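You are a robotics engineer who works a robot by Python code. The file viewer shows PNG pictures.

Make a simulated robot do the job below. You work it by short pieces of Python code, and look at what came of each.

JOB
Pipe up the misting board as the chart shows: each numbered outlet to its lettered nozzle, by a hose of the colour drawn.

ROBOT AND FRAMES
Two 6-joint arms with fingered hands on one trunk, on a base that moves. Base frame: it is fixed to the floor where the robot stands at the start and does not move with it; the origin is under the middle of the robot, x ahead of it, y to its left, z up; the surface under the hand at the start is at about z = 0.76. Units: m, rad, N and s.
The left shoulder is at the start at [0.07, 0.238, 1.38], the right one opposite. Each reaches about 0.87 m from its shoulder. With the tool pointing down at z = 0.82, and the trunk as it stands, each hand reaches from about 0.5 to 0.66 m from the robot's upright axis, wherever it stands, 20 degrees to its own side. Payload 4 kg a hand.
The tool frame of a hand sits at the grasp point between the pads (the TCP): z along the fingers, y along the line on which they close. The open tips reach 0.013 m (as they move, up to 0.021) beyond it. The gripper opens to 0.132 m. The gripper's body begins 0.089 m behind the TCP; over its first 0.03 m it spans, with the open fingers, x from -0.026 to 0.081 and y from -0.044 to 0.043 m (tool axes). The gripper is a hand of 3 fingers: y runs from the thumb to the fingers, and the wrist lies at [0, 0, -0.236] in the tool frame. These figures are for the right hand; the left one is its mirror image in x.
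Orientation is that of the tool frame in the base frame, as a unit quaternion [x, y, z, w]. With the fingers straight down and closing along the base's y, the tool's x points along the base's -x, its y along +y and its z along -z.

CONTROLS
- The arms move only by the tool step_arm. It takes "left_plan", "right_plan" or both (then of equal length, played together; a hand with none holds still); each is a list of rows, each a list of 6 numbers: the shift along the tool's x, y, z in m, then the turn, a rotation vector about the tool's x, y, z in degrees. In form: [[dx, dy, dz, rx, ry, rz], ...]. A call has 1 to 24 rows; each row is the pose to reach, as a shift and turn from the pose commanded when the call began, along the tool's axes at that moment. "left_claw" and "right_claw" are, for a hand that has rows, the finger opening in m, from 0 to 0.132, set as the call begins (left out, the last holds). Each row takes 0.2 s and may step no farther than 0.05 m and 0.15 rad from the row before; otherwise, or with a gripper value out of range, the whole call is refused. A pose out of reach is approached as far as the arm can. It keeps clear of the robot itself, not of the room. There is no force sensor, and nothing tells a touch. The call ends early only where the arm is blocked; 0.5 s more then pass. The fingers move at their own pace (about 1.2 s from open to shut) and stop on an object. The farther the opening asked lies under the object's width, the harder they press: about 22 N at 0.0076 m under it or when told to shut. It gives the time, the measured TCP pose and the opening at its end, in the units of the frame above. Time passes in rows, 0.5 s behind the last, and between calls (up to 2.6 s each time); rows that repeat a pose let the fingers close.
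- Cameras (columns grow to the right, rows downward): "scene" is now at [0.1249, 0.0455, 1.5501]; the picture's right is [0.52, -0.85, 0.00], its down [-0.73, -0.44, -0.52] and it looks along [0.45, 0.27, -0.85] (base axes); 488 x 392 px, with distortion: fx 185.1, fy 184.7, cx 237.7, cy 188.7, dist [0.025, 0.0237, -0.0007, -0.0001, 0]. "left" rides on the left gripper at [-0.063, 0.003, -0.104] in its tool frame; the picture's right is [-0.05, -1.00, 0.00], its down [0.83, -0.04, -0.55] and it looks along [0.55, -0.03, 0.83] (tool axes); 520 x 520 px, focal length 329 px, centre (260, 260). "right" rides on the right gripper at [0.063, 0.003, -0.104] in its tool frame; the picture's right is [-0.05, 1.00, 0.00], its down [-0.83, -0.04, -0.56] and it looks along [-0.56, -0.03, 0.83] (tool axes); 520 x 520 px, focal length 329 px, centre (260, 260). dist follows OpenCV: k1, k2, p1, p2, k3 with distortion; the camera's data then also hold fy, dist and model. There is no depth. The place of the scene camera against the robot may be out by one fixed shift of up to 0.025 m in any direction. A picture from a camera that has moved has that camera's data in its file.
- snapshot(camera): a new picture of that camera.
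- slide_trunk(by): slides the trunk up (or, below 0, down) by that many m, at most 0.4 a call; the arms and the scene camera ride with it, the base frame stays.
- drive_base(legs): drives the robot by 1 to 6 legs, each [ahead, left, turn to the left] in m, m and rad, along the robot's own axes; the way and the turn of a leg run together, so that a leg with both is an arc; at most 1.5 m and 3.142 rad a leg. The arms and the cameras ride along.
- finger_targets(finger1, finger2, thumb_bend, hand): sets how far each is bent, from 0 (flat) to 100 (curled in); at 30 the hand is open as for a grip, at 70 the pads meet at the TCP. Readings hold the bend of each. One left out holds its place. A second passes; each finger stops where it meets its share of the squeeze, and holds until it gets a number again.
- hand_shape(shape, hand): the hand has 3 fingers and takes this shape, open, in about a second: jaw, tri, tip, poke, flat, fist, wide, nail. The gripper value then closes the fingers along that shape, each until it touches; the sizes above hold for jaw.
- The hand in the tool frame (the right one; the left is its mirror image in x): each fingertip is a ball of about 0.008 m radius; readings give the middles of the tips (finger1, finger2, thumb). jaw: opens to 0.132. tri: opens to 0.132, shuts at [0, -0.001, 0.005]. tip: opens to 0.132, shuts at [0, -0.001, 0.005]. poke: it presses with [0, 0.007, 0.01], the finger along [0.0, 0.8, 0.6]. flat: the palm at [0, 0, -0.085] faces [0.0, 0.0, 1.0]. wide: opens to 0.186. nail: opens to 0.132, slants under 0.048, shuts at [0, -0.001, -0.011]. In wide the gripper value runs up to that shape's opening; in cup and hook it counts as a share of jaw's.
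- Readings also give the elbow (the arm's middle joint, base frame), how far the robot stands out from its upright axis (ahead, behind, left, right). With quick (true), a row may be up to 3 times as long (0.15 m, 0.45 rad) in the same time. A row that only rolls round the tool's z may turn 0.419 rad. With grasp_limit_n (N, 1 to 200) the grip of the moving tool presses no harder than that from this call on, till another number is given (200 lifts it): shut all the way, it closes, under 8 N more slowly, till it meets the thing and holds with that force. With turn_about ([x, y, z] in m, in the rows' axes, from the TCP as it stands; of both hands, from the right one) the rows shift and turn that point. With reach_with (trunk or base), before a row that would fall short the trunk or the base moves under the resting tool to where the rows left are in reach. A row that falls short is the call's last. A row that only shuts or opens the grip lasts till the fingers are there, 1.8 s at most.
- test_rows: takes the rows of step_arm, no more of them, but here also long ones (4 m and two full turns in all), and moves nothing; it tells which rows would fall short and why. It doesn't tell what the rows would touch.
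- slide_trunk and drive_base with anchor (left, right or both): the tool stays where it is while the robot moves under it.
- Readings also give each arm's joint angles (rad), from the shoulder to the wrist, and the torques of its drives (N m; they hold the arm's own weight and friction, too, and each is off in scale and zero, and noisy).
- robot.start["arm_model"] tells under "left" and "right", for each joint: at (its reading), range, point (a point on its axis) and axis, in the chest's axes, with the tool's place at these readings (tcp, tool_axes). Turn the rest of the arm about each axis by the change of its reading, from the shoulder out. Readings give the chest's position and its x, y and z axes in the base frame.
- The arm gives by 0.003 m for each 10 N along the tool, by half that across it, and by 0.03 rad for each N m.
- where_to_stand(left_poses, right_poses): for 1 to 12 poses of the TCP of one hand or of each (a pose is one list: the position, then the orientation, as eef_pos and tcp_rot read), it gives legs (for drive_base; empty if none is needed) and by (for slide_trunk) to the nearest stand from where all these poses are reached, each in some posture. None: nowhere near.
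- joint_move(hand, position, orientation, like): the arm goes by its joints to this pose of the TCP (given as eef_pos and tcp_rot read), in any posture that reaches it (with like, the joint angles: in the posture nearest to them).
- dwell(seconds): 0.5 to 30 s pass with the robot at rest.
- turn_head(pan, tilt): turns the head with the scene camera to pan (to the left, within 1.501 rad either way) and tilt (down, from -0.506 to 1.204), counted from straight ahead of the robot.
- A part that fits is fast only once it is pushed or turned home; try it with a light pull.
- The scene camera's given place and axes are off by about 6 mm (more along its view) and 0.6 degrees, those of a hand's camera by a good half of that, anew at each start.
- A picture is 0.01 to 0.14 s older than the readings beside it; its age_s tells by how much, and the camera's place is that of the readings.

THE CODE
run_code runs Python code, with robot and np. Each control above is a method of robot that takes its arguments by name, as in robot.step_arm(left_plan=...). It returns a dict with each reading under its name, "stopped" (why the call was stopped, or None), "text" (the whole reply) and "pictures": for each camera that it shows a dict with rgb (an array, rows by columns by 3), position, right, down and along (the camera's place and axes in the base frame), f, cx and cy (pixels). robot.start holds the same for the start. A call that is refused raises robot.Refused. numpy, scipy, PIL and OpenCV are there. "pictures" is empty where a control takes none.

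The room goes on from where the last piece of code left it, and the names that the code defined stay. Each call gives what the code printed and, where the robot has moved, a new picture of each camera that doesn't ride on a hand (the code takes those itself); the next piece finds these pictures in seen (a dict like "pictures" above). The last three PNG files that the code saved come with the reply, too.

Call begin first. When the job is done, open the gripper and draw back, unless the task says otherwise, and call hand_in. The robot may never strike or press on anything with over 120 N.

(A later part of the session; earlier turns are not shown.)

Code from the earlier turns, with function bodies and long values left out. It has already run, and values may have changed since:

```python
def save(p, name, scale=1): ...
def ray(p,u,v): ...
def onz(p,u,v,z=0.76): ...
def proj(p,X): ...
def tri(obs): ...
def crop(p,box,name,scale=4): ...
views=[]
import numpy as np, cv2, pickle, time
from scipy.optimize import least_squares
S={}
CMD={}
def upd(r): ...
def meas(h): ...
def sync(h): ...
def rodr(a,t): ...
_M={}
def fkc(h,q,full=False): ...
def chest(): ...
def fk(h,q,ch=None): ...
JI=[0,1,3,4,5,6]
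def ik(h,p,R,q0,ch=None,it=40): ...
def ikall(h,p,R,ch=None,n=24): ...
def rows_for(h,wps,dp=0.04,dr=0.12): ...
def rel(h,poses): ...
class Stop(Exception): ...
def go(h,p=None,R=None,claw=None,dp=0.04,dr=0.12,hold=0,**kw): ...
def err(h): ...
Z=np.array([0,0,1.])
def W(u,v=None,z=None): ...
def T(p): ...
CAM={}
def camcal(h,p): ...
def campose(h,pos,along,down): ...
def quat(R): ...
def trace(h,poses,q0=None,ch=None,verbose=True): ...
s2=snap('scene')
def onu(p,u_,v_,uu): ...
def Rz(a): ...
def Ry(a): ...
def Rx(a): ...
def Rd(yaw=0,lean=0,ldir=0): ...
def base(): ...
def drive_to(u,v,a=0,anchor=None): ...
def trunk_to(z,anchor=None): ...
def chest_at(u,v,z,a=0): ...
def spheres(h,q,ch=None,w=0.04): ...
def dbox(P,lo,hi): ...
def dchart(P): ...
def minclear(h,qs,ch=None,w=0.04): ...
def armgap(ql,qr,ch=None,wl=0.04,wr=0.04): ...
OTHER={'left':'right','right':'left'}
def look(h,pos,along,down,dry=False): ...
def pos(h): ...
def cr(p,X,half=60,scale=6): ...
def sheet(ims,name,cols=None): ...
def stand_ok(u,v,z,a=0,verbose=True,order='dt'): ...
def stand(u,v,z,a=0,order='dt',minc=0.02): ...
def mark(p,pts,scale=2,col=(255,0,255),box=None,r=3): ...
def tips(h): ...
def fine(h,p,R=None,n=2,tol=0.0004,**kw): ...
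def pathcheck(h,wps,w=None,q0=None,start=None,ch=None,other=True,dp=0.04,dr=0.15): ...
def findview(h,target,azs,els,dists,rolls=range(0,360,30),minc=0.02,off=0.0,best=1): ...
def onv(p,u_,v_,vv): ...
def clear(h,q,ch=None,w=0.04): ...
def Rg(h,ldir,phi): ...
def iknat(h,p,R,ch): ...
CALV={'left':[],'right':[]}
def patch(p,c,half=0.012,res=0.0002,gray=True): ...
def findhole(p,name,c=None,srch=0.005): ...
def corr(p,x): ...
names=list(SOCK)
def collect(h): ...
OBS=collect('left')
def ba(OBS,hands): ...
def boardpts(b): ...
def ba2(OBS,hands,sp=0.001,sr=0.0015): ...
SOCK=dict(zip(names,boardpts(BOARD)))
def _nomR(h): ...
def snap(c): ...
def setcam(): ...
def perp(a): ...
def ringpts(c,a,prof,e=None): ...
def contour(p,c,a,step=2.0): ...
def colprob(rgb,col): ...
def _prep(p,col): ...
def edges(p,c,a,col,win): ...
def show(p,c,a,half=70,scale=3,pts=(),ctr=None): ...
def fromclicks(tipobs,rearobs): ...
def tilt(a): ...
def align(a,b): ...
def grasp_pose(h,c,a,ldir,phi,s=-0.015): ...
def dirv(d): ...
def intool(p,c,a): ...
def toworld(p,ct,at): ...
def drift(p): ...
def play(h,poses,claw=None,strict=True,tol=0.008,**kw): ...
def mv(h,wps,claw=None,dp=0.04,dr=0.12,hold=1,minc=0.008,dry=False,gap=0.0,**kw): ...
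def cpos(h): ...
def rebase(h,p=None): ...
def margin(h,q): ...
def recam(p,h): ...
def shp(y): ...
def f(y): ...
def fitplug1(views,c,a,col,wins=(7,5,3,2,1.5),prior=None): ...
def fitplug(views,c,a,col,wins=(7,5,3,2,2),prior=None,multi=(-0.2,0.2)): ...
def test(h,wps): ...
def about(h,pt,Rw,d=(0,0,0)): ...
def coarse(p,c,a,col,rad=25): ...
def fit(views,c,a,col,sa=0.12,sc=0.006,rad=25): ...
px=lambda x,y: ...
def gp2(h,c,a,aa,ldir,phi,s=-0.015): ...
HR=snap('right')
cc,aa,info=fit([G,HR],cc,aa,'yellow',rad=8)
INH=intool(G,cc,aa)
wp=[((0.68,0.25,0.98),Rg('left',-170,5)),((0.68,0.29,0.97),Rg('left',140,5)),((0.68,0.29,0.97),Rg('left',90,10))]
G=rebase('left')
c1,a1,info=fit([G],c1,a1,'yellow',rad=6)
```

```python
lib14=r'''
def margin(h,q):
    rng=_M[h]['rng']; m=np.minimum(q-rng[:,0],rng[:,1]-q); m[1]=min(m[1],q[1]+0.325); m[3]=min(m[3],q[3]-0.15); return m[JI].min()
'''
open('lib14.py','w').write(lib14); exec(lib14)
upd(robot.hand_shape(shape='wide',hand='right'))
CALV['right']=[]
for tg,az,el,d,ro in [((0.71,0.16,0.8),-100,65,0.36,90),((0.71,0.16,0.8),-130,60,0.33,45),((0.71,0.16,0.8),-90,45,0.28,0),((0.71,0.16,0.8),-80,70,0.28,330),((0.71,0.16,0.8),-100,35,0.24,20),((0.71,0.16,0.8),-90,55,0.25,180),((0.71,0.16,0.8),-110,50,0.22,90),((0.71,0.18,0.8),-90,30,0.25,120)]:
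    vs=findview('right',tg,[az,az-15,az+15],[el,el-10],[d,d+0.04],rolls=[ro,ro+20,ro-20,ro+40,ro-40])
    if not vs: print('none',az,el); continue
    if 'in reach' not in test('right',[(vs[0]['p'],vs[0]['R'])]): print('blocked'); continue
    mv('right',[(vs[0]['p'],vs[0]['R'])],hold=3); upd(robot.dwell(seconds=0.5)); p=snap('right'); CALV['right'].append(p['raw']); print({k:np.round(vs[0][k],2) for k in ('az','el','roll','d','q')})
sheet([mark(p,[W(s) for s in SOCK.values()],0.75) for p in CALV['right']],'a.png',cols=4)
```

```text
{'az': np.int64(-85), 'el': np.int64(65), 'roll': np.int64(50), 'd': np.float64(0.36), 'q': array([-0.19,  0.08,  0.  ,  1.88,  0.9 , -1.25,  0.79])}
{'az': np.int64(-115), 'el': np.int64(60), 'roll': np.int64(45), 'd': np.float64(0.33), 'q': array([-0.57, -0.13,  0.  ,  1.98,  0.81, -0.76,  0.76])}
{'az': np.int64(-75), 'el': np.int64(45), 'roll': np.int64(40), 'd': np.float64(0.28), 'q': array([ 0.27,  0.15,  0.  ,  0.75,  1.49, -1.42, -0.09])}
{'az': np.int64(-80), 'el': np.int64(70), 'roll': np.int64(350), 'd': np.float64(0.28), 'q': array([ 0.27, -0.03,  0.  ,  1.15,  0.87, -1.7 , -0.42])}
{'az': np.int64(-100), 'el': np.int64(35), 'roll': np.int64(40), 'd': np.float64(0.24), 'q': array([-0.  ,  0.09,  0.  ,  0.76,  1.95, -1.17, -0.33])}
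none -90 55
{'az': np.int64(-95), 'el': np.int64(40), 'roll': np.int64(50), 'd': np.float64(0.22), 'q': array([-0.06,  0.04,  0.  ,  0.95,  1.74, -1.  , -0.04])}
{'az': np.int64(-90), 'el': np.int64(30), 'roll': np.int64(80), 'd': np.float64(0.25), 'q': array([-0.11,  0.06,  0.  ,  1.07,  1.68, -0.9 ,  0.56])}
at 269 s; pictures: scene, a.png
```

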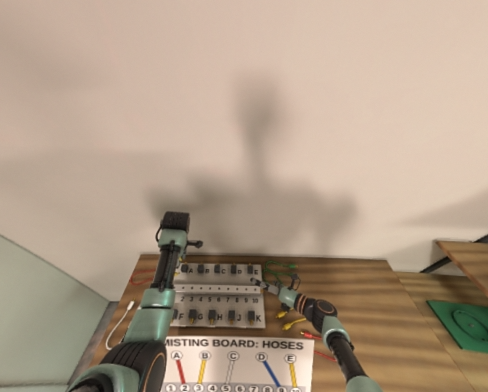

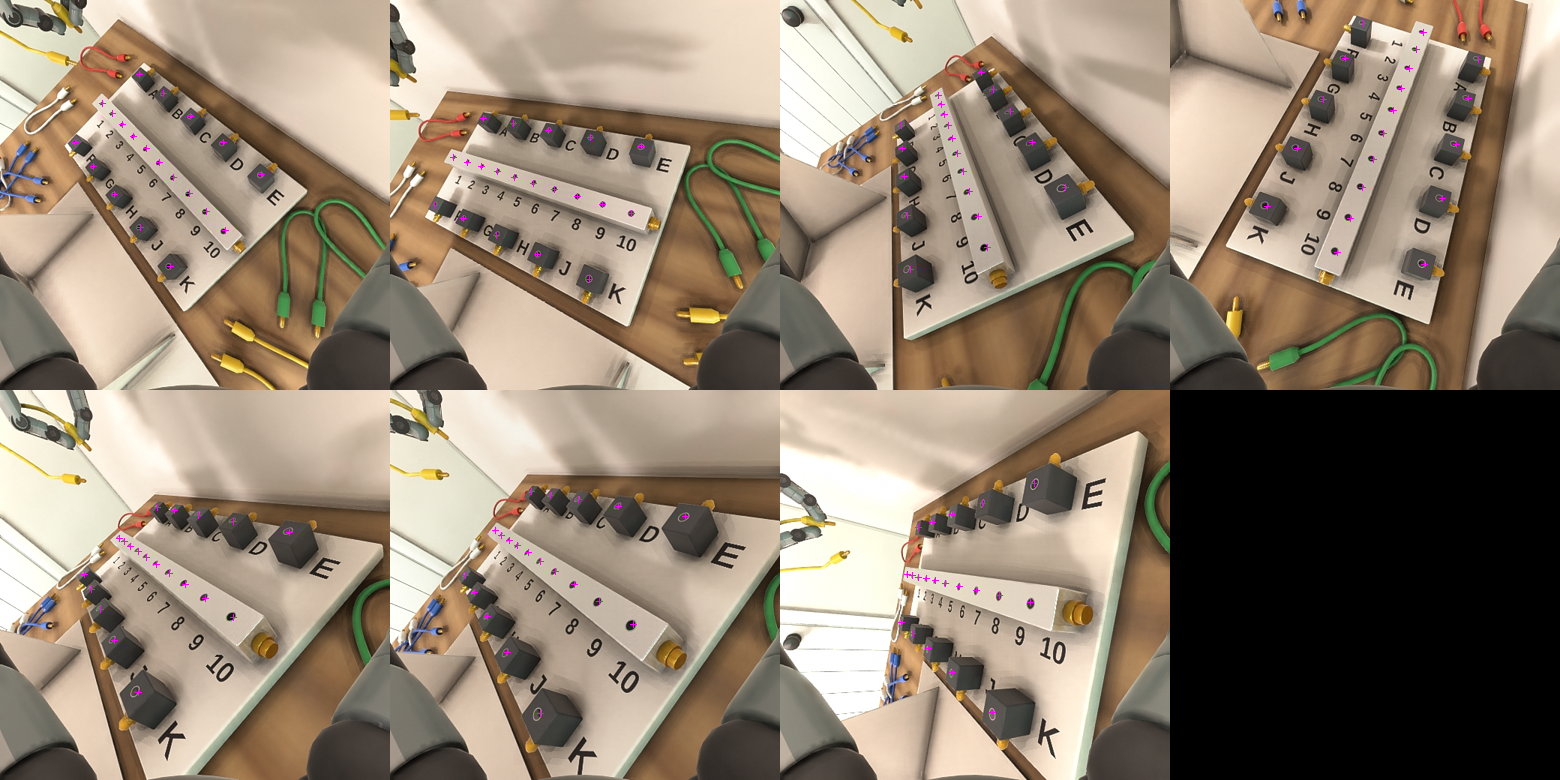

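```python
def collect(h):
    obs=[]
    for k,p in enumerate(CALV[h]):
        for n in names:
            uv=proj(p,W(SOCK[n]))[0]; d=T(p['position'])-SOCK[n]
            if not(12<uv[0]<508 and 12<uv[1]<508) or d[2]/np.linalg.norm(d)<0.42: continue
            X,s=findhole(p,n,srch=0.007)
            if s>(0.8 if n.isdigit() else 0.5): obs.append((h,k,names.index(n),proj(p,W(X))[0],s))
    return obs
OBSR=collect('right'); print(len(OBSR))
x=ba2(OBS+OBSR,['left','right'],sp=0.0006,sr=0.0008)
```

```text
105
rms px 0.037366560897180996
board [ 0.7051  0.2611  0.8053 -0.0065  0.0382  0.0884] [0.0004 0.0005 0.0006 0.001  0.0001 0.0003]
left [ 1.4  1.4 -4.2 -0.2  6.2  8.1] [0.6 0.5 1.3 0.5 0.4 1. ]
right [ 1.   1.  -0.6 -0.4 -0.1 -2.2] [0.5 0.4 1.2 0.6 0.6 0.8]
[[ 0.  -0.1  0.6  0.4  0.4 -0.6]
 [ 0.2 -0.1 -0.2 -0.1  0.1 -0.3]
 [-0.2  0.1  0.9 -0.1 -0.6  0.1]
 [ 0.1 -0.9 -0.5  0.5  0.1  0.2]
 [ 0.5 -0.   0.7 -0.1  0.9 -0.3]
 [ 0.3  0.1 -0.1  0.2 -0.3 -0.8]
 [-0.1  1.4 -1.1 -0.7 -0.3  0.7]
 [-0.9 -0.4 -0.4 -0.1 -0.2  1.1]
 [ 0.4 -0.5 -0.2  0.3 -0.3 -0.4]
 [-0.8  0.4 -1.4  0.3 -0.8 -0.6]
 [ 1.3 -0.2  0.5  0.2  0.3 -0.4]
 [-0.3  0.1 -0.7 -0.4  0.8  2.1]
 [-0.   1.   0.6 -0.3  0.6  0.1]
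 [ 0.2 -0.   0.3 -0.  -0.5 -0.7]
 [-0.8 -0.8  0.9 -0.2 -0.1 -0.2]]
at 269 s; pictures: none, as the robot has not moved
```

```python
BOARD=x[:6].copy(); SOCK=dict(zip(names,boardpts(BOARD))); XC={'left':x[6:12].copy(),'right':x[12:18].copy()}; setcam()
lib15=r'''
USED=set()
def boardfix(p,verbose=False):
    ob=[]
    for n in SOCK:
        if n in USED: continue
        uv=proj(p,W(SOCK[n]))[0]; d=T(p['position'])-SOCK[n]
        if not(10<uv[0]<510 and 10<uv[1]<510) or d[2]/np.linalg.norm(d)<0.28 or (W(SOCK[n])-p['position'])@p['along']<0.03: continue
        X,s=findhole(p,n,srch=0.004)
        if s>(0.85 if n.isdigit() else 0.55): ob.append((n,proj(p,W(X))[0]))
    p['holes']=[o[0] for o in ob]
    if not ob: return p
    Xs=np.array([W(SOCK[o[0]]) for o in ob]); uv=np.array([o[1] for o in ob])
    f=lambda x:np.r_[(proj(corr(p,np.r_[x,0]),Xs)-uv).ravel()/0.2,x/np.array([.0008]*3+[.001]*3)]
    s=least_squares(f,np.zeros(6),x_scale=0.001,loss='soft_l1',f_scale=2); q=corr(p,np.r_[s.x,0]); h=p['hand']
    Rc=np.stack([q['right'],q['down'],q['along']],1); R=Rc@CAM[h][1].T; q['tool']=(q['position']-R@CAM[h][0],R)
    if verbose: print(h,'holes',q['holes'],'fix mm',(s.x*1000).round(1),'res',np.abs(s.fun[:-6]).max().round(1)*0.2)
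    return q
def bsnap(h,verbose=False): return boardfix(snap(h),verbose)
def plug_to(h,c,a,ct,at=(0,0,-1)):
    """tool command that takes the held plug from (c,a) to (ct,at)"""
    Rw=align(W(a),W(np.array(at,float)/np.linalg.norm(at))); p,R=CMD[h]
    return T(W(ct)+Rw@(p-W(c))),Rw@R
def persist():
    pickle.dump(dict(BOARD=BOARD,XC=XC,SOCK=SOCK,USED=USED),open('state.pkl','wb'))
'''
open('lib15.py','w').write(lib15); exec(lib15); persist()
G=bsnap('left',True); c1,a1=toworld(G,*INH); c1,a1,info=fit([G],c1,a1,'yellow',rad=6)
wp=plug_to('left',c1,a1,SOCK['B']+[0,0,0.05]); print(wp[0],test('left',[wp]))
mv('left',[wp],dp=0.015,dr=0.05,hold=2)
tg=SOCK['B']+[-0.02,0,0.02]
vs=findview('right',tg,[-100,-110,-120,-90],[20,27,35],[0.19,0.22,0.25],rolls=[0,20,40,60,80,100],best=6)
for v in vs: print({k:np.round(v[k],3) for k in v if k!='R'})
```

```text
left holes ['1', '2', '3', 'A', 'F', 'G'] fix mm [-0.9 -0.6  0.3  0.1 -0.3 -0.6] res 0.08000000000000002
[0.7922 0.3351 0.8708] left hand would fall short: row 1 (row 1: the arm would meet the robot's body; short by 0.054 m and 0.052 rad; another posture of the arm reaches the last pose; with reac
left err 0.0000 margin 0.14 clear 0.003 wall armgap 0.135 q [ 0.5  -0.19  0.    0.81 -0.35 -1.47  0.15]
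Traceback (most recent call last):
  File "code68", line 32, in <module>
    mv('left',[wp],dp=0.015,dr=0.05,hold=2)
    ~~^^^^^^^^^^^^^^^^^^^^^^^^^^^^^^^^^^^^^
Stop: plan refused
at 272 s; pictures: scene
```

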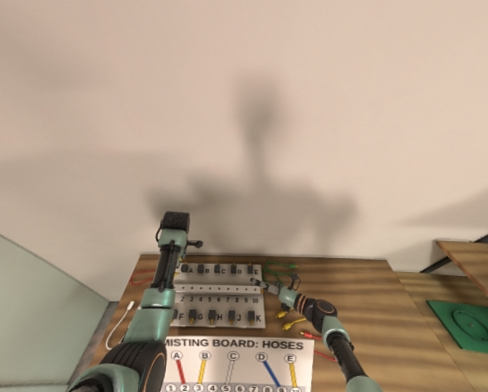

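```python
for n,ob in dict(tableBR=[(s2,808/2.5,459/2.5),(views[2],840/2.5,377/2.5),(views[1],483/2.5,499/2.5)],shelf=[(s2,867/2.5,405/2.5),(views[2],934/2.5,303/2.5),(views[1],502/2.5,420/2.5)],shelf2=[(s2,924/2.5,289/2.5),(views[2],1105/2.5,87/2.5),(views[1],481/2.5,288/2.5)]).items():
    X_,e=tri(ob); print(n,T(X_),e)
def reachq(h,q):
    p,R,_=fk(h,q); return robot.test_rows(**{h+'_plan':rel(h,[(p,R)])})['text'].split('\n')[0]
q0=np.array(S['left_joint angles']); print(q0)
for q1,q4 in [(0.1,1.5),(0.3,1.3),(0.5,0.9),(0.7,0.9),(0.9,0.6)]:
    out=[]
    for q2 in (-0.05,-0.1,-0.15,-0.2,-0.25,-0.3,-0.35):
        q=q0.copy(); q[0]=q1;q[3]=q4;q[1]=q2;q[5]=-1.3; out.append('ok' if 'every' in reachq('left',q) else 'X')
    print(q1,q4,out)
```

```text
tableBR [ 0.8551 -0.5512  0.8035] [array([-0.2, -0.5]), array([-0.5,  0.4]), array([ 0.6, -0.2])]
shelf [ 0.8991 -0.6737  0.9543] [array([-0.6, -0.2]), array([-0.1,  0.6]), array([ 0.4, -0.4])]
shelf2 [ 0.8726 -0.6509  1.2758] [array([-0.3, -0.7]), array([-0.4,  1.3]), array([0.3, 0.1])]
[ 0.199 -0.126  0.     1.559 -0.305 -1.754 -0.037]
0.1 1.5 ['ok', 'ok', 'ok', 'X', 'X', 'X', 'X']
0.3 1.3 ['ok', 'ok', 'ok', 'X', 'X', 'X', 'X']
0.5 0.9 ['ok', 'ok', 'ok', 'X', 'X', 'X', 'X']
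0.7 0.9 ['ok', 'ok', 'ok', 'ok', 'X', 'X', 'X']
0.9 0.6 ['ok', 'ok', 'ok', 'ok', 'X', 'X', 'X']
at 282 s; pictures: scene
```

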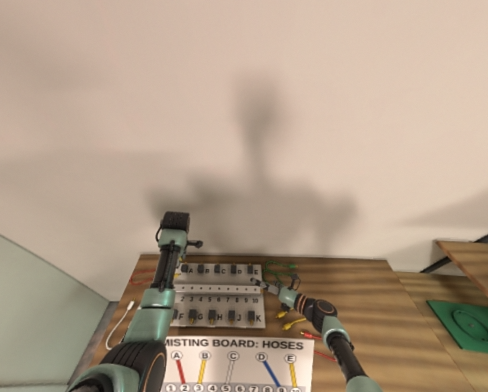

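```python
lib16=r'''
def margin(h,q):
    rng=_M[h]['rng']; m=np.minimum(q-rng[:,0],rng[:,1]-q); m[1]=min(m[1],q[1]+0.255); m[3]=min(m[3],q[3]-0.15); return m[JI].min()
def spheres(h,q,ch=None,w=0.04):
    c,Rc=ch or chest(); p,R,pts,axs=fkc(h,q,True); p=c+Rc@p; R=Rc@R; pts=c+pts@Rc.T; ax=Rc@axs[5]; L=[];sg=1 if h=='right' else -1
    def seg(a,b,r,n,tag):
        for t in np.linspace(0,1,n): L.append((*(a+(b-a)*t),r,tag))
    seg(pts[1],pts[3],0.06,6,0); seg(pts[3],pts[4],0.055,3,1); seg(pts[4],pts[5],0.041,7,1); seg(pts[5]-0.025*ax,pts[5]+0.025*ax,0.042,2,2)
    tp=lambda x,y,z:p+R@np.array([sg*x,y,z])
    seg(tp(0,0,-0.2),tp(0,0,-0.14),0.034,3,3)
    seg(tp(0,-0.018,-0.11),tp(0,0.018,-0.11),0.031,2,3)
    seg(tp(0.065,0,-0.11),tp(0.065,0,-0.11),0.02,1,4)
    ky=0.035+w*0.27
    for x,s in((0.012,1),(-0.012,1),(0,-1)):
        seg(tp(x,s*0.030,-0.085),tp(x,s*ky,-0.04),0.011,3,5); seg(tp(x,s*ky,-0.04),tp(x,s*(w/2+0.008),0.005),0.009,4,6)
    A=np.array(L); A[:,:3]=T(A[:,:3]); return A
'''
open('lib16.py','w').write(lib16); exec(lib16)
stand(0.28,0.115,1.47); rebase('right'); rebase('left')
G=bsnap('left',True); c1,a1=toworld(G,*INH); c1,a1,info=fit([G],c1,a1,'yellow',rad=6); print(intool(G,c1,a1),info)
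wp=plug_to('left',c1,a1,SOCK['B']+[0,0,0.05]); print(wp[0],test('left',[wp])); mv('left',[wp],dry=True)
mv('left',[wp],dp=0.015,dr=0.05,hold=2)
tg=SOCK['B']+[-0.02,0,0.02]
vs=findview('right',tg,[-100,-110,-120,-90],[20,27,35],[0.22,0.25,0.28,0.31],rolls=[0,20,40,60,80,100],best=6)
for v in vs: print({k:np.round(v[k],3) for k in v if k!='R'})
```

```text
left holes ['1', '2', '3', '4', 'A', 'B', 'F', 'G'] fix mm [-1.  -0.3 -0.9  0.2 -0.1 -0.3] res 0.08000000000000002
(array([-0.001 ,  0.0026,  0.0148]), array([-0.1599,  0.1199,  0.9798])) {'n': [57], 'med': 0.27, 'score': 45.6, 'sh': array([-0., -0.])}
[0.792  0.3361 0.8699] every row is in reach
left err 0.0000 margin 0.14 clear 0.015 wall armgap 0.169 q [ 0.47 -0.11  0.    0.87 -0.25 -1.48  0.08]
at 290 s; pictures: scene
```

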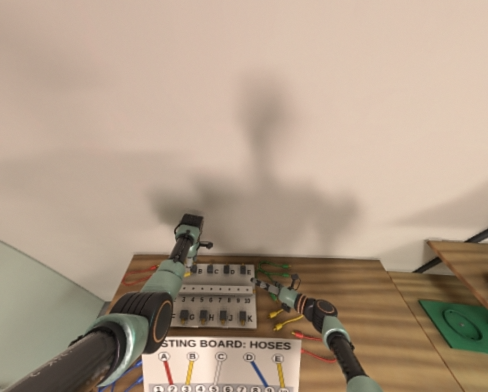

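```python
print(S['right_joint angles'],pos('right'),clear('right',S['right_joint angles'],None,0.186))
t0=time.time()
vs=findview('right',tg,[-100,-85,-115],[20,30],[0.28,0.32,0.36],rolls=range(-40,200,20),best=8,minc=0.015)
for v in vs: print({k:np.round(v[k],3) for k in v if k!='R'})
print(time.time()-t0)
```

```text
[-0.115, 0.059, 0.0, 1.075, 1.681, -0.902, 0.557] [0.7166 0.0356 0.8655] {'chart': np.float64(0.0665802066142939), 'wall': np.float64(0.12047665974185919), 'table': np.float64(0.09670431176483299), 'board': np.float64(0.10912136564989963), 'shelf': np.float64(0.4229775928469247)}
{'p': array([0.8  , 0.115, 0.908]), 'az': np.int64(-85), 'el': np.int64(20), 'd': np.float64(0.36), 'roll': np.int64(80), 'q': array([ 0.218, -0.052,  0.   ,  0.721,  1.688, -1.004,  0.554]), 'margin': np.float64(0.203), 'clear': np.float64(0.028), 'gap': np.float64(0.075)}
{'p': array([0.8  , 0.115, 0.906]), 'az': np.int64(-85), 'el': np.int64(20), 'd': np.float64(0.36), 'roll': np.int64(100), 'q': array([ 0.1  , -0.088,  0.   ,  1.03 ,  1.321, -0.882,  1.198]), 'margin': np.float64(0.167), 'clear': np.float64(0.023), 'gap': np.float64(0.07)}
{'p': array([0.738, 0.137, 0.95 ]), 'az': np.int64(-100), 'el': np.int64(30), 'd': np.float64(0.36), 'roll': np.int64(0), 'q': array([ 0.428, -0.035,  0.   ,  0.287,  1.743, -1.467, -0.925]), 'margin': np.float64(0.137), 'clear': np.float64(0.032), 'gap': np.float64(0.103)}
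{'p': array([0.74 , 0.137, 0.95 ]), 'az': np.int64(-100), 'el': np.int64(30), 'd': np.float64(0.36), 'roll': np.int64(20), 'q': array([ 0.134, -0.06 ,  0.   ,  0.776,  1.798, -1.259, -0.465]), 'margin': np.float64(0.195), 'clear': np.float64(0.016), 'gap': np.float64(0.124)}
{'p': array([0.684, 0.154, 0.948]), 'az': np.int64(-115), 'el': np.int64(30), 'd': np.float64(0.36), 'roll': np.int64(-40), 'q': array([ 0.118, -0.066,  0.   ,  0.871,  1.525, -1.436, -1.221]), 'margin': np.float64(0.189), 'clear': np.float64(0.018), 'gap': np.float64(0.076)}
1.955075979232788
at 290 s; pictures: none, as the robot has not moved
```

```python
mv('right',[(vs[0]['p'],vs[0]['R'])],hold=3)
def measure(h,col,inh,obs=True,sa=0.1,rad=6):
    G=bsnap(h); c,a=toworld(G,*inh); vw=[G]
    if obs: vw=[bsnap(OTHER[h]),G]
    c,a,info=fit(vw,c,a,col,sa=sa,rad=0 if len(vw)>1 else rad,sc=0.004)
    return c,a,vw,info
c1,a1,vw,info=measure('left','yellow',INH); print(c1,a1,tilt(a1),info,intool(vw[-1],c1,a1),[p['holes'] for p in vw])
sheet([mark(vw[0],[],1).rotate(-80),show(vw[0],c1,a1,52,5,pts=[SOCK['B']]),show(vw[1],c1,a1,104,2.5,pts=[SOCK['B']])],'a.png')
```

```text
[0.7956 0.3356 0.854 ] [ 0.0217  0.0177 -0.9996] (np.float64(1.6), np.float64(39.0)) {'n': [33, 57], 'med': 0.27, 'score': 73.4, 'sh': array([ 0.1, -0.2, -0.1,  0. ])} (array([-0.001 ,  0.003 ,  0.0148]), array([-0.1404,  0.1407,  0.9801])) [['1', '2', '3', '4', '5', '6', '7', '8', '9', 'B', 'C', 'D', 'E', 'H', 'J'], ['2', '3', '4', '5', 'B', 'F']]
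at 297 s; pictures: scene, a.png
```

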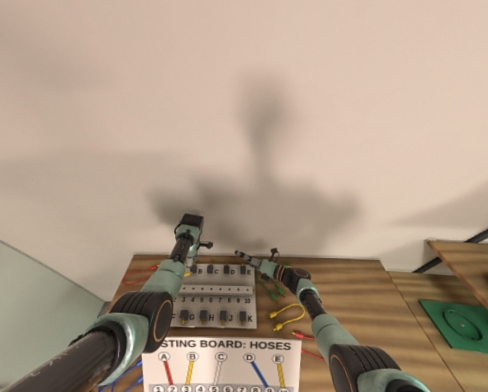

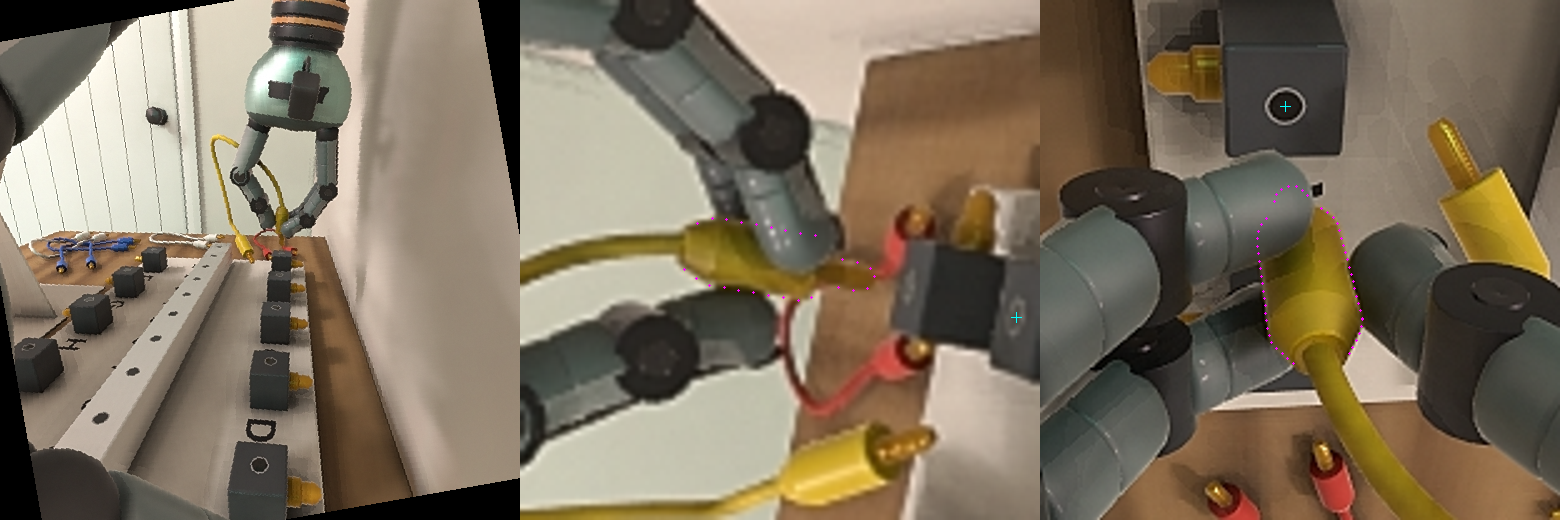

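```python
INH=intool(vw[-1],c1,a1)
for hgt in (0.022,0.018):
    wp=plug_to('left',c1,a1,SOCK['B']+[0,0,hgt]); mv('left',[wp],dp=0.008,dr=0.03,hold=3,minc=0.003)
    c1,a1,vw,info=measure('left','yellow',INH); tip=c1+0.0138*a1
    print('tip-sock mm',((tip-SOCK['B'])*1000).round(1),tilt(a1),info,intool(vw[-1],c1,a1)); INH=intool(vw[-1],c1,a1)
sheet([show(vw[0],c1,a1,40,7,pts=[SOCK['B']]),show(vw[1],c1,a1,80,3.5,pts=[SOCK['B']])],'a.png')
```

```text
tip-sock mm [ 0.4 -0.3  8.6] (np.float64(1.8), np.float64(-82.0)) {'n': [32, 57], 'med': 0.26, 'score': 74.1, 'sh': array([ 0.3,  0.3, -0.2,  0.1])} (array([-0.0018,  0.0031,  0.0146]), array([-0.1738,  0.1449,  0.9741]))
tip-sock mm [-1.1  0.2  4.6] (np.float64(0.2), np.float64(-155.0)) {'n': [32, 57], 'med': 0.26, 'score': 71.3, 'sh': array([ 0.1, -0. , -0.1,  0. ])} (array([-0.0017,  0.0032,  0.0148]), array([-0.1759,  0.1455,  0.9736]))
at 307 s; pictures: scene, a.png
```

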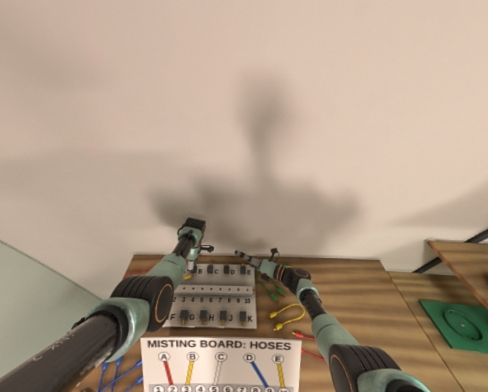

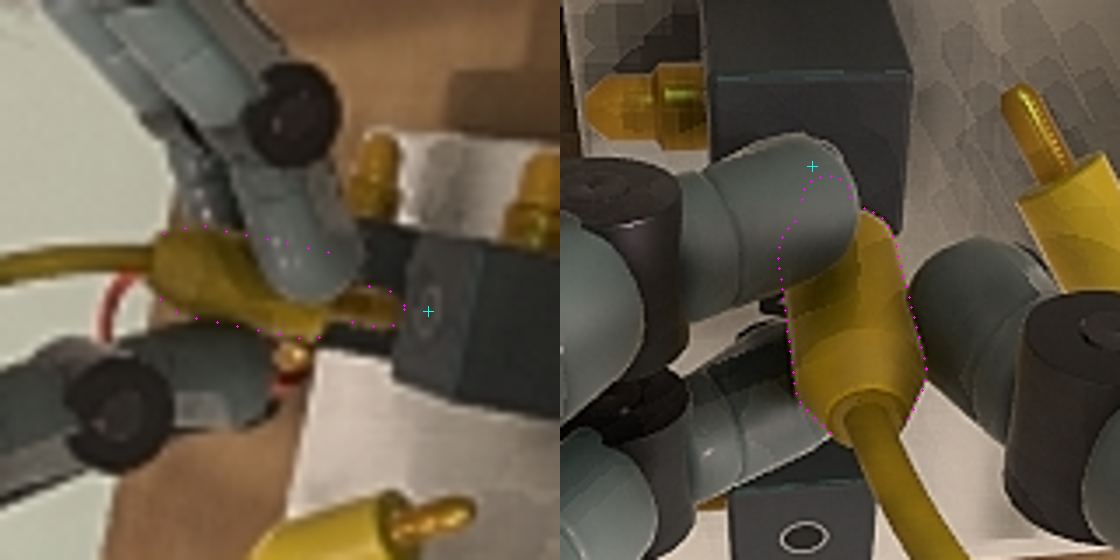

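```python
tip=c1+0.0138*a1; d=SOCK['B']-tip; d[2]=-0.002
mv('left',[(cpos('left')+d,None)],hold=3,minc=0.003)
ims=[]
def rep(h,name,col):
    global INH
    c,a,vw,info=measure(h,col,INH); tip=c+0.0138*a; INH=intool(vw[-1],c,a)
    print('tip-sock',((tip-SOCK[name])*1000).round(1),'tilt',tilt(a),'tool-cmd',((T(vw[-1]['tool'][0])-cpos(h))*1000).round(1),'inh',(INH[0]*1000).round(1),INH[1].round(2),'tq',S[h+'_joint torques'],S[h+'_width'],info['score'])
    return c,a,vw
c1,a1,vw=rep('left','B','yellow')
for i in range(3):
    mv('left',[(cpos('left')+[0,0,-0.004],None)],dp=0.002,hold=2,minc=0.003)
    c1,a1,vw=rep('left','B','yellow'); ims.append(show(vw[0],c1,a1,35,6,pts=[SOCK['B']],ctr=SOCK['B']+[0,0,0.012]))
sheet(ims,'a.png')
```

```text
tip-sock [ 0.5 -0.1  2.5] tilt (np.float64(0.4), np.float64(140.0)) tool-cmd [ 2.1 -1.  -0.3] inh [-1.6  3.1 14.8] [-0.17  0.14  0.97] tq [14.94, -2.54, -0.22, 5.36, -0.02, -0.18, -0.12] 0.0066 72.2
tip-sock [-0.2 -0.3 -0.9] tilt (np.float64(2.4), np.float64(117.0)) tool-cmd [ 1.8 -1.5 -0.3] inh [-1.7  2.9 14.1] [-0.14  0.13  0.98] tq [13.94, -1.68, -0.06, 5.67, 0.03, -0.27, -0.18] 0.0066 72.6
tip-sock [ 0.2 -0.3 -3.9] tilt (np.float64(2.2), np.float64(137.0)) tool-cmd [ 2.5 -1.7  0.4] inh [-1.4  2.7 14. ] [-0.15  0.12  0.98] tq [13.91, -2.41, -0.17, 4.28, 0.05, -0.1, -0.11] 0.0068 68.1
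tip-sock [ 0.1 -0.2 -7.8] tilt (np.float64(1.7), np.float64(173.0)) tool-cmd [ 2.8 -1.5  0.7] inh [-1.2  2.3 14.2] [-0.17  0.12  0.98] tq [13.98, -2.34, -0.78, 4.31, 0.23, 0.09, -0.17] 0.0042 67.3
at 319 s; pictures: scene, a.png
```

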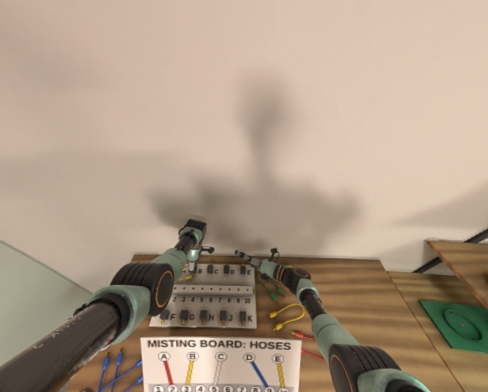

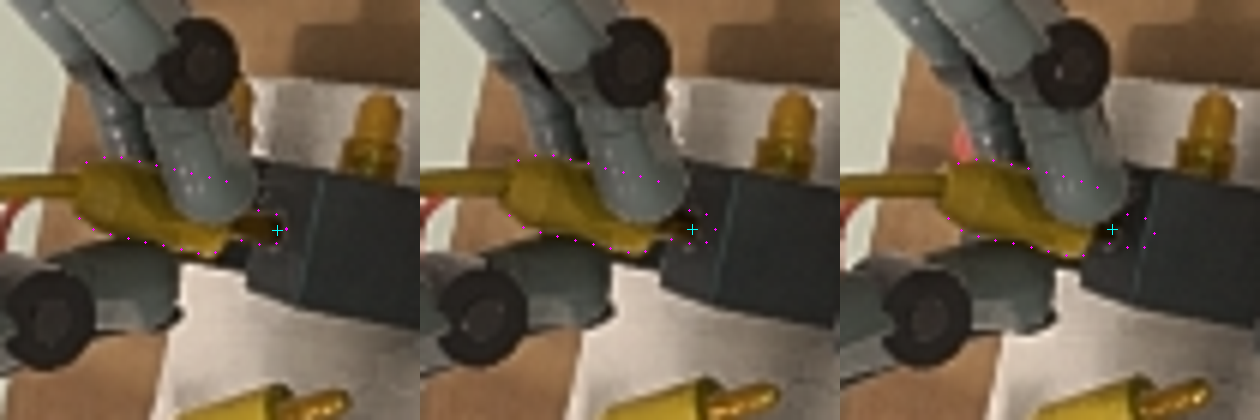

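```python
ims=[]
for i in range(4):
    mv('left',[(cpos('left')+[0,0,-0.0025],None)],dp=0.00125,hold=2,minc=0.003)
    c1,a1,vw=rep('left','B','yellow'); print('   ',S['left_fingertips']); ims.append(show(vw[0],c1,a1,33,6,pts=[SOCK['B']],ctr=SOCK['B']+[0,0,0.012]))
sheet(ims,'a.png')
```

```text
tip-sock [ 0.1 -0.4 -7. ] tilt (np.float64(1.5), np.float64(138.0)) tool-cmd [ 2.6 -1.1  0. ] inh [-1.3  1.8 10.2] [-0.16  0.13  0.98] tq [14.52, -2.69, -0.16, 4.44, -0.01, -0.06, -0.09] 0.0041 74.7
    [[-0.0129, 0.0106, 0.0043], [0.0122, 0.0084, 0.0039], [0.0003, -0.0124, 0.0046]]
tip-sock [ 0.1 -0.4 -7.7] tilt (np.float64(1.2), np.float64(163.0)) tool-cmd [ 3.1 -1.5  0.9] inh [-0.6  1.2  9.5] [-0.17  0.13  0.98] tq [13.72, -2.24, -0.39, 4.17, 0.32, 0.22, -0.2] 0.0048 76.4
    [[-0.0125, 0.0091, 0.0045], [0.0122, 0.0084, 0.0039], [0.0003, -0.0124, 0.0046]]
left err 0.0020 margin 0.04 clear 0.008 wall armgap 0.084 q [ 0.75 -0.1   0.    0.19 -0.27 -1.11  0.2 ]
Traceback (most recent call last):
  File "code75", line 4, in <module>
    mv('left',[(cpos('left')+[0,0,-0.0025],None)],dp=0.00125,hold=2,minc=0.003)
    ~~^^^^^^^^^^^^^^^^^^^^^^^^^^^^^^^^^^^^^^^^^^^^^^^^^^^^^^^^^^^^^^^^^^^^^^^^^
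Stop: plan refused
at 321 s; pictures: scene
```

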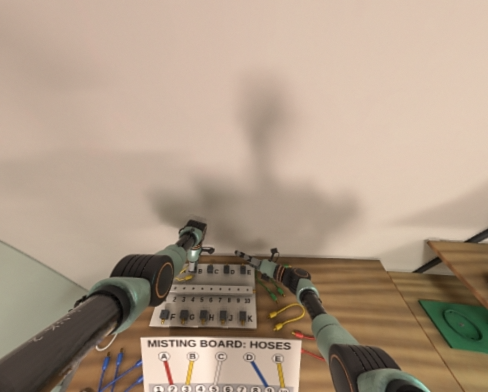

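```python
go('left',claw=0.022,hold=3)
mv('left',[(cpos('left')+[0,0,0.028],None)],dp=0.007,hold=2,minc=0.003)
r=upd(robot.slide_trunk(by=-0.045,anchor='both')); print(r['stopped'],S['chest position'],S['left_joint angles'],S['right_joint angles']); rebase('right'); rebase('left')
vw=[bsnap('right'),bsnap('left')]; c1,a1,info=fit(vw,SOCK['B']+[0,0,0.0063],-Z,'yellow',rad=0); print(((c1-SOCK['B'])*1000).round(1),tilt(a1),info,intool(vw[1],c1,a1))
sheet([show(vw[0],c1,a1,90,4,ctr=SOCK['B']+[-0.03,0,0.03]).rotate(-80),mark(vw[1],[],720/520)],'a.png')
```

```text
None [0.2413, 0.1885, 1.4283] [0.463, -0.129, 0.0, 0.956, -0.284, -1.583, 0.072] [0.086, -0.054, 0.0, 1.065, 1.543, -1.0, 0.806]
[-0.4  0.4  5.6] (np.float64(0.8), np.float64(72.0)) {'n': [28, 58], 'med': 0.27, 'score': 69.5, 'sh': array([-0.5, -0.3, -0.1, -0.2])} (array([-0.0045,  0.0067,  0.0362]), array([-0.1618,  0.1534,  0.9748]))
at 326 s; pictures: scene, a.png
```

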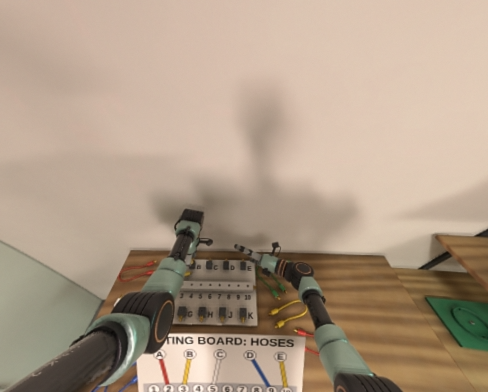

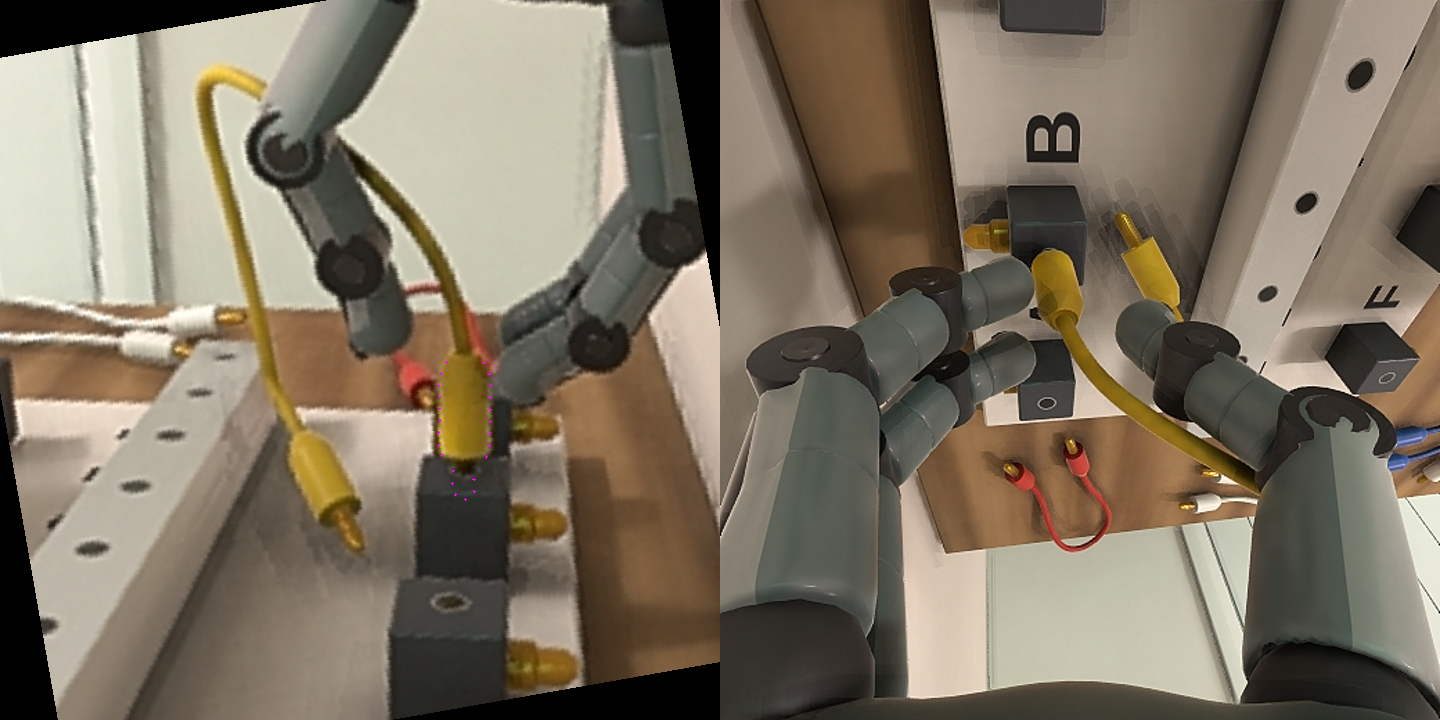

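```python
def settle(h,target,n=2,tol=0.0005,minc=0.003):
    for i in range(n):
        G=bsnap(h); e=np.array(target)-T(G['tool'][0])
        if np.linalg.norm(e)<tol: break
        mv(h,[(cpos(h)+e,None)],dp=0.004,hold=2,minc=minc)
    return e
R=Rg('left',90,0); top=SOCK['B']+[0,0,0.0056+0.028]
tcp=top+[0,0,0.007]-T(R@np.array([0,0.004,0.0047]))
mv('left',[(tcp+[0,0,0.002],R)],dp=0.005,dr=0.05,hold=2); print(settle('left',tcp))
upd(robot.finger_targets(finger1=71,finger2=71,thumb_bend=71,hand='left')); print(S['left_fingertips'],S['left_bend'])
ims=[]
def rep2(h,name,col,c,show_=True):
    vw=[bsnap(OTHER[h]),bsnap(h)]; c,a,info=fit(vw,c,-Z,col,rad=0,sa=0.04,sc=0.003)
    print('face',((c-SOCK[name])*1000).round(1),'tool z',((T(vw[-1]['tool'][0])-SOCK[name])*1000).round(1),'tool-cmd',((T(vw[-1]['tool'][0])-cpos(h))*1000).round(1),'tq',S[h+'_joint torques'][:4],(np.array(S[h+'_fingertips'])[:,1:]*1000).round().ravel(),info['score'])
    return c,a,vw
c1,a1,vw=rep2('left','B','yellow',c1)
for i in range(4):
    mv('left',[(cpos('left')+[0,0,-0.003],None)],dp=0.0015,hold=2,minc=0.003)
    c1,a1,vw=rep2('left','B','yellow',c1); ims.append(show(vw[0],c1,a1,33,6,pts=[SOCK['B']],ctr=SOCK['B']+[0,0,0.02]))
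sheet(ims,'a.png')
```

```text
[0.     0.0006 0.0002]
[[-0.012, 0.0066, 0.0043], [0.012, 0.006, 0.0036], [-0.0005, -0.0084, 0.0039]] [71.0, 71.0, 70.0]
face [-0.5  0.5  6.1] tool z [-4.1  0.6 44.9] tool-cmd [ 2.1 -0.5 -1.8] tq [12.04, -1.9, -0.51, 6.58] [ 7.  4.  6.  4. -8.  4.] 33.8
face [-0.2  0.4  6.2] tool z [-4.   0.8 42.4] tool-cmd [ 2.2 -0.4 -1.3] tq [11.98, -1.35, -0.32, 6.34] [ 7.  4.  6.  4. -8.  2.] 20.7
face [ 0.1 -0.8  6.6] tool z [-4.3  0.7 39.8] tool-cmd [ 2.  -0.5 -0.9] tq [11.03, -1.02, -0.39, 5.78] [ 7.  4.  6.  4. -7.  3.] 17.8
face [ 0.4 -1.1  6.6] tool z [-4.3  0.6 38.4] tool-cmd [ 1.9 -0.6  0.7] tq [10.07, -1.71, -0.36, 4.46] [ 8.  5.  6.  4. -6.  3.] 16.7
face [0.5 0.2 5.4] tool z [-3.   0.4 35.9] tool-cmd [ 3.3 -0.8  1.2] tq [8.52, -1.43, -0.33, 4.6] [  5.   3.   5.   4. -10.   5.] 24.0
at 335 s; pictures: scene, a.png
```

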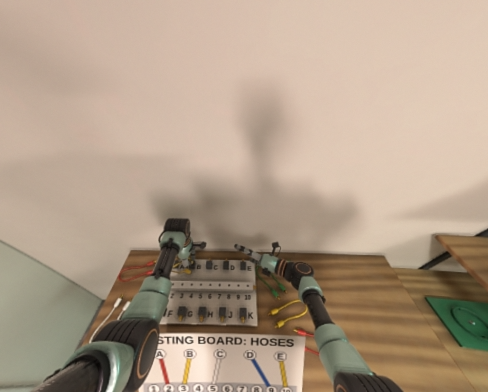

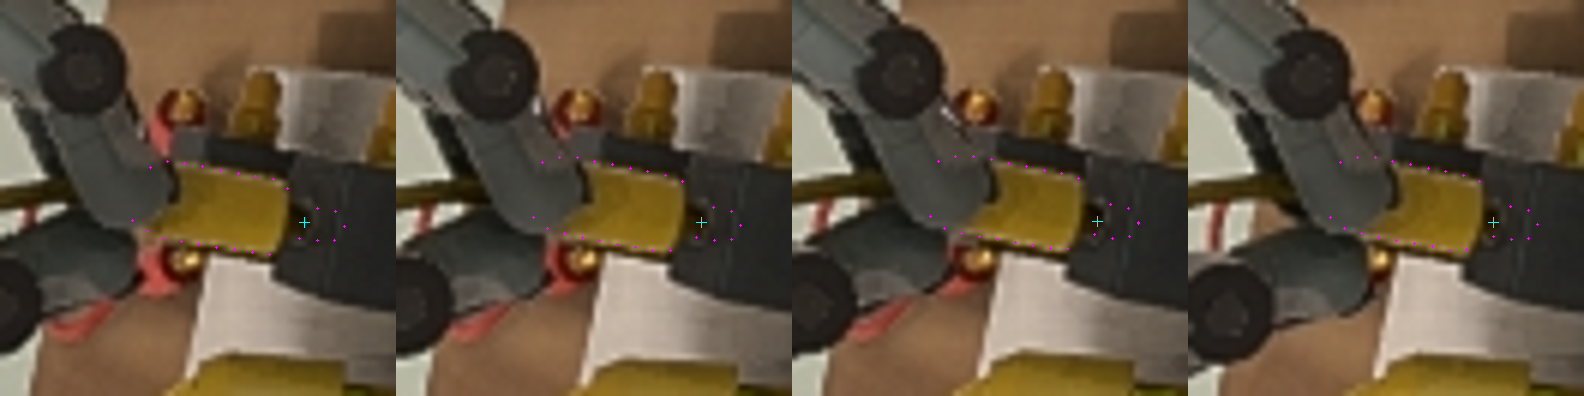

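```python
ims=[]
for i in range(4):
    mv('left',[(cpos('left')+[0,0,-0.002],None)],dp=0.002,hold=2,minc=0.003)
    c1,a1,vw=rep2('left','B','yellow',c1); ims.append(show(vw[0],c1,a1,33,6,pts=[SOCK['B']],ctr=SOCK['B']+[0,0,0.02]))
    if c1[2]-SOCK['B'][2]<0.0012: break
sheet(ims,'a.png')
```

```text
face [2.  2.7 4.6] tool z [-3.   0.3 35.5] tool-cmd [ 3.3 -0.8  2.8] tq [7.8, -1.12, -0.35, 3.24] [ 5.  4.  5.  4. -9.  3.] 23.9
face [1.3 1.1 3.3] tool z [-3.3  0.  34.2] tool-cmd [ 2.9 -1.2  3.5] tq [8.82, -1.32, -0.16, 2.82] [ 7.  4.  7.  4. -6.  3.] 16.0
face [1.3 0.2 1. ] tool z [-3.3  0.3 31.6] tool-cmd [ 2.9 -0.9  2.9] tq [8.28, -0.56, 0.09, 3.05] [ 7.  4.  7.  4. -6.  3.] 15.4
at 338 s; pictures: scene, a.png
```

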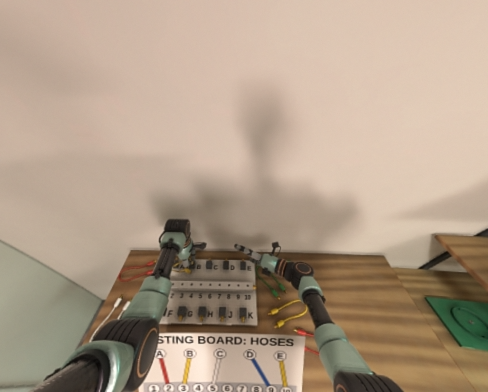

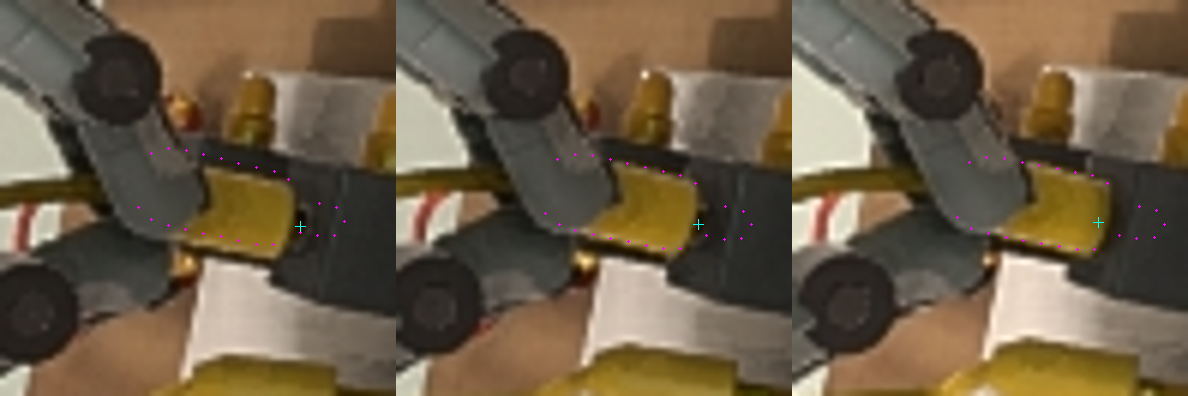

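```python
for i in range(2):
    mv('left',[(cpos('left')+[0,0,-0.0015],None)],dp=0.002,hold=2,minc=0.003)
    c1,a1,vw=rep2('left','B','yellow',c1)
mv('left',[(cpos('left')+[0,0,0.012],None)],dp=0.004,hold=1,minc=0.003)
go('left',claw=0.03,hold=3)
mv('left',[(cpos('left')+[0,0,0.015],Rg('left',90,15))],dp=0.005,hold=2,minc=0.003)
c1,a1,vw=rep2('left','B','yellow',SOCK['B']+[0,0,0.0005]); print(tilt(a1))
sheet([show(vw[0],c1,a1,90,4,ctr=SOCK['B']+[-0.03,0,0.03]).rotate(-80),mark(vw[1],[],720/520)],'a.png')
```

```text
face [ 1.2 -0.4  0.5] tool z [-3.2  0.1 30.8] tool-cmd [ 3.  -1.   3.5] tq [8.46, -1.73, -0.3, 2.98] [ 7.  4.  7.  4. -6.  3.] 15.4
face [ 1.  -0.6  0.5] tool z [-3.3  0.1 30.6] tool-cmd [ 3.  -1.1  4.9] tq [7.6, -1.77, -0.07, 2.88] [ 7.  4.  7.  4. -6.  3.] 15.1
left err 0.0000 margin 0.08 clear 0.035 chart armgap 0.078 q [ 0.32 -0.18  0.    1.18 -0.43 -1.52  0.08]
Traceback (most recent call last):
  File "code79", line 7, in <module>
    mv('left',[(cpos('left')+[0,0,0.015],Rg('left',90,15))],dp=0.005,hold=2,minc=0.003)
    ~~^^^^^^^^^^^^^^^^^^^^^^^^^^^^^^^^^^^^^^^^^^^^^^^^^^^^^^^^^^^^^^^^^^^^^^^^^^^^^^^^^
Stop: plan refused
at 342 s; pictures: scene
```

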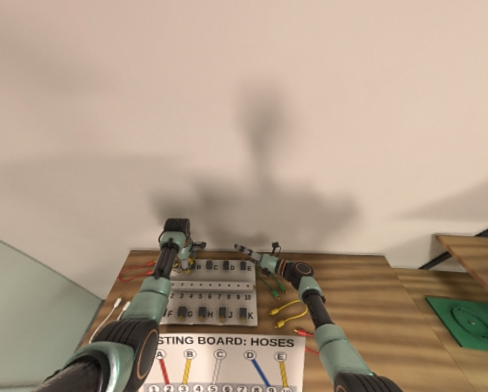

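```python
mv('left',[(cpos('left')+[0,-0.03,0.02],Rg('left',90,4))],dp=0.006,hold=2,minc=0.003,claw=0.06)
c1,a1,vw=rep2('left','B','yellow',SOCK['B']+[0,0,0.0005]); print(tilt(a1))
sheet([show(vw[0],c1,a1,90,4,ctr=SOCK['B']+[-0.03,0,0.03]).rotate(-80),mark(vw[1],[],720/520)],'a.png')
```

```text
left err 0.0000 margin 0.10 clear 0.030 wall armgap 0.061 q [ 0.31 -0.15  0.    1.24 -0.21 -1.55  0.04]
Traceback (most recent call last):
  File "code80", line 2, in <module>
    mv('left',[(cpos('left')+[0,-0.03,0.02],Rg('left',90,4))],dp=0.006,hold=2,minc=0.003,claw=0.06)
    ~~^^^^^^^^^^^^^^^^^^^^^^^^^^^^^^^^^^^^^^^^^^^^^^^^^^^^^^^^^^^^^^^^^^^^^^^^^^^^^^^^^^^^^^^^^^^^^
Stop: plan refused
at 342 s; pictures: none, as the robot has not moved
```

```python
mv('left',[(cpos('left')+[0,-0.028,0.02],Rg('left',90,0))],dp=0.006,hold=2,minc=0.003,claw=0.06)
c1,a1,vw=rep2('left','B','yellow',SOCK['B']+[0,0,0.0005]); print(tilt(a1))
sheet([show(vw[0],c1,a1,90,4,ctr=SOCK['B']+[-0.03,0,0.03]).rotate(-80),mark(vw[1],[],720/520)],'a.png')
```

```text
face [ 0.3 -0.9  2.3] tool z [ -4.2 -27.7  56.4] tool-cmd [ 2.1 -0.8 -1.3] tq [12.05, -2.74, -0.27, 6.35] [ 38.   5.  37.   5. -39.   4.] 58.4
(np.float64(5.2), np.float64(105.0))
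at 344 s; pictures: scene, a.png
```

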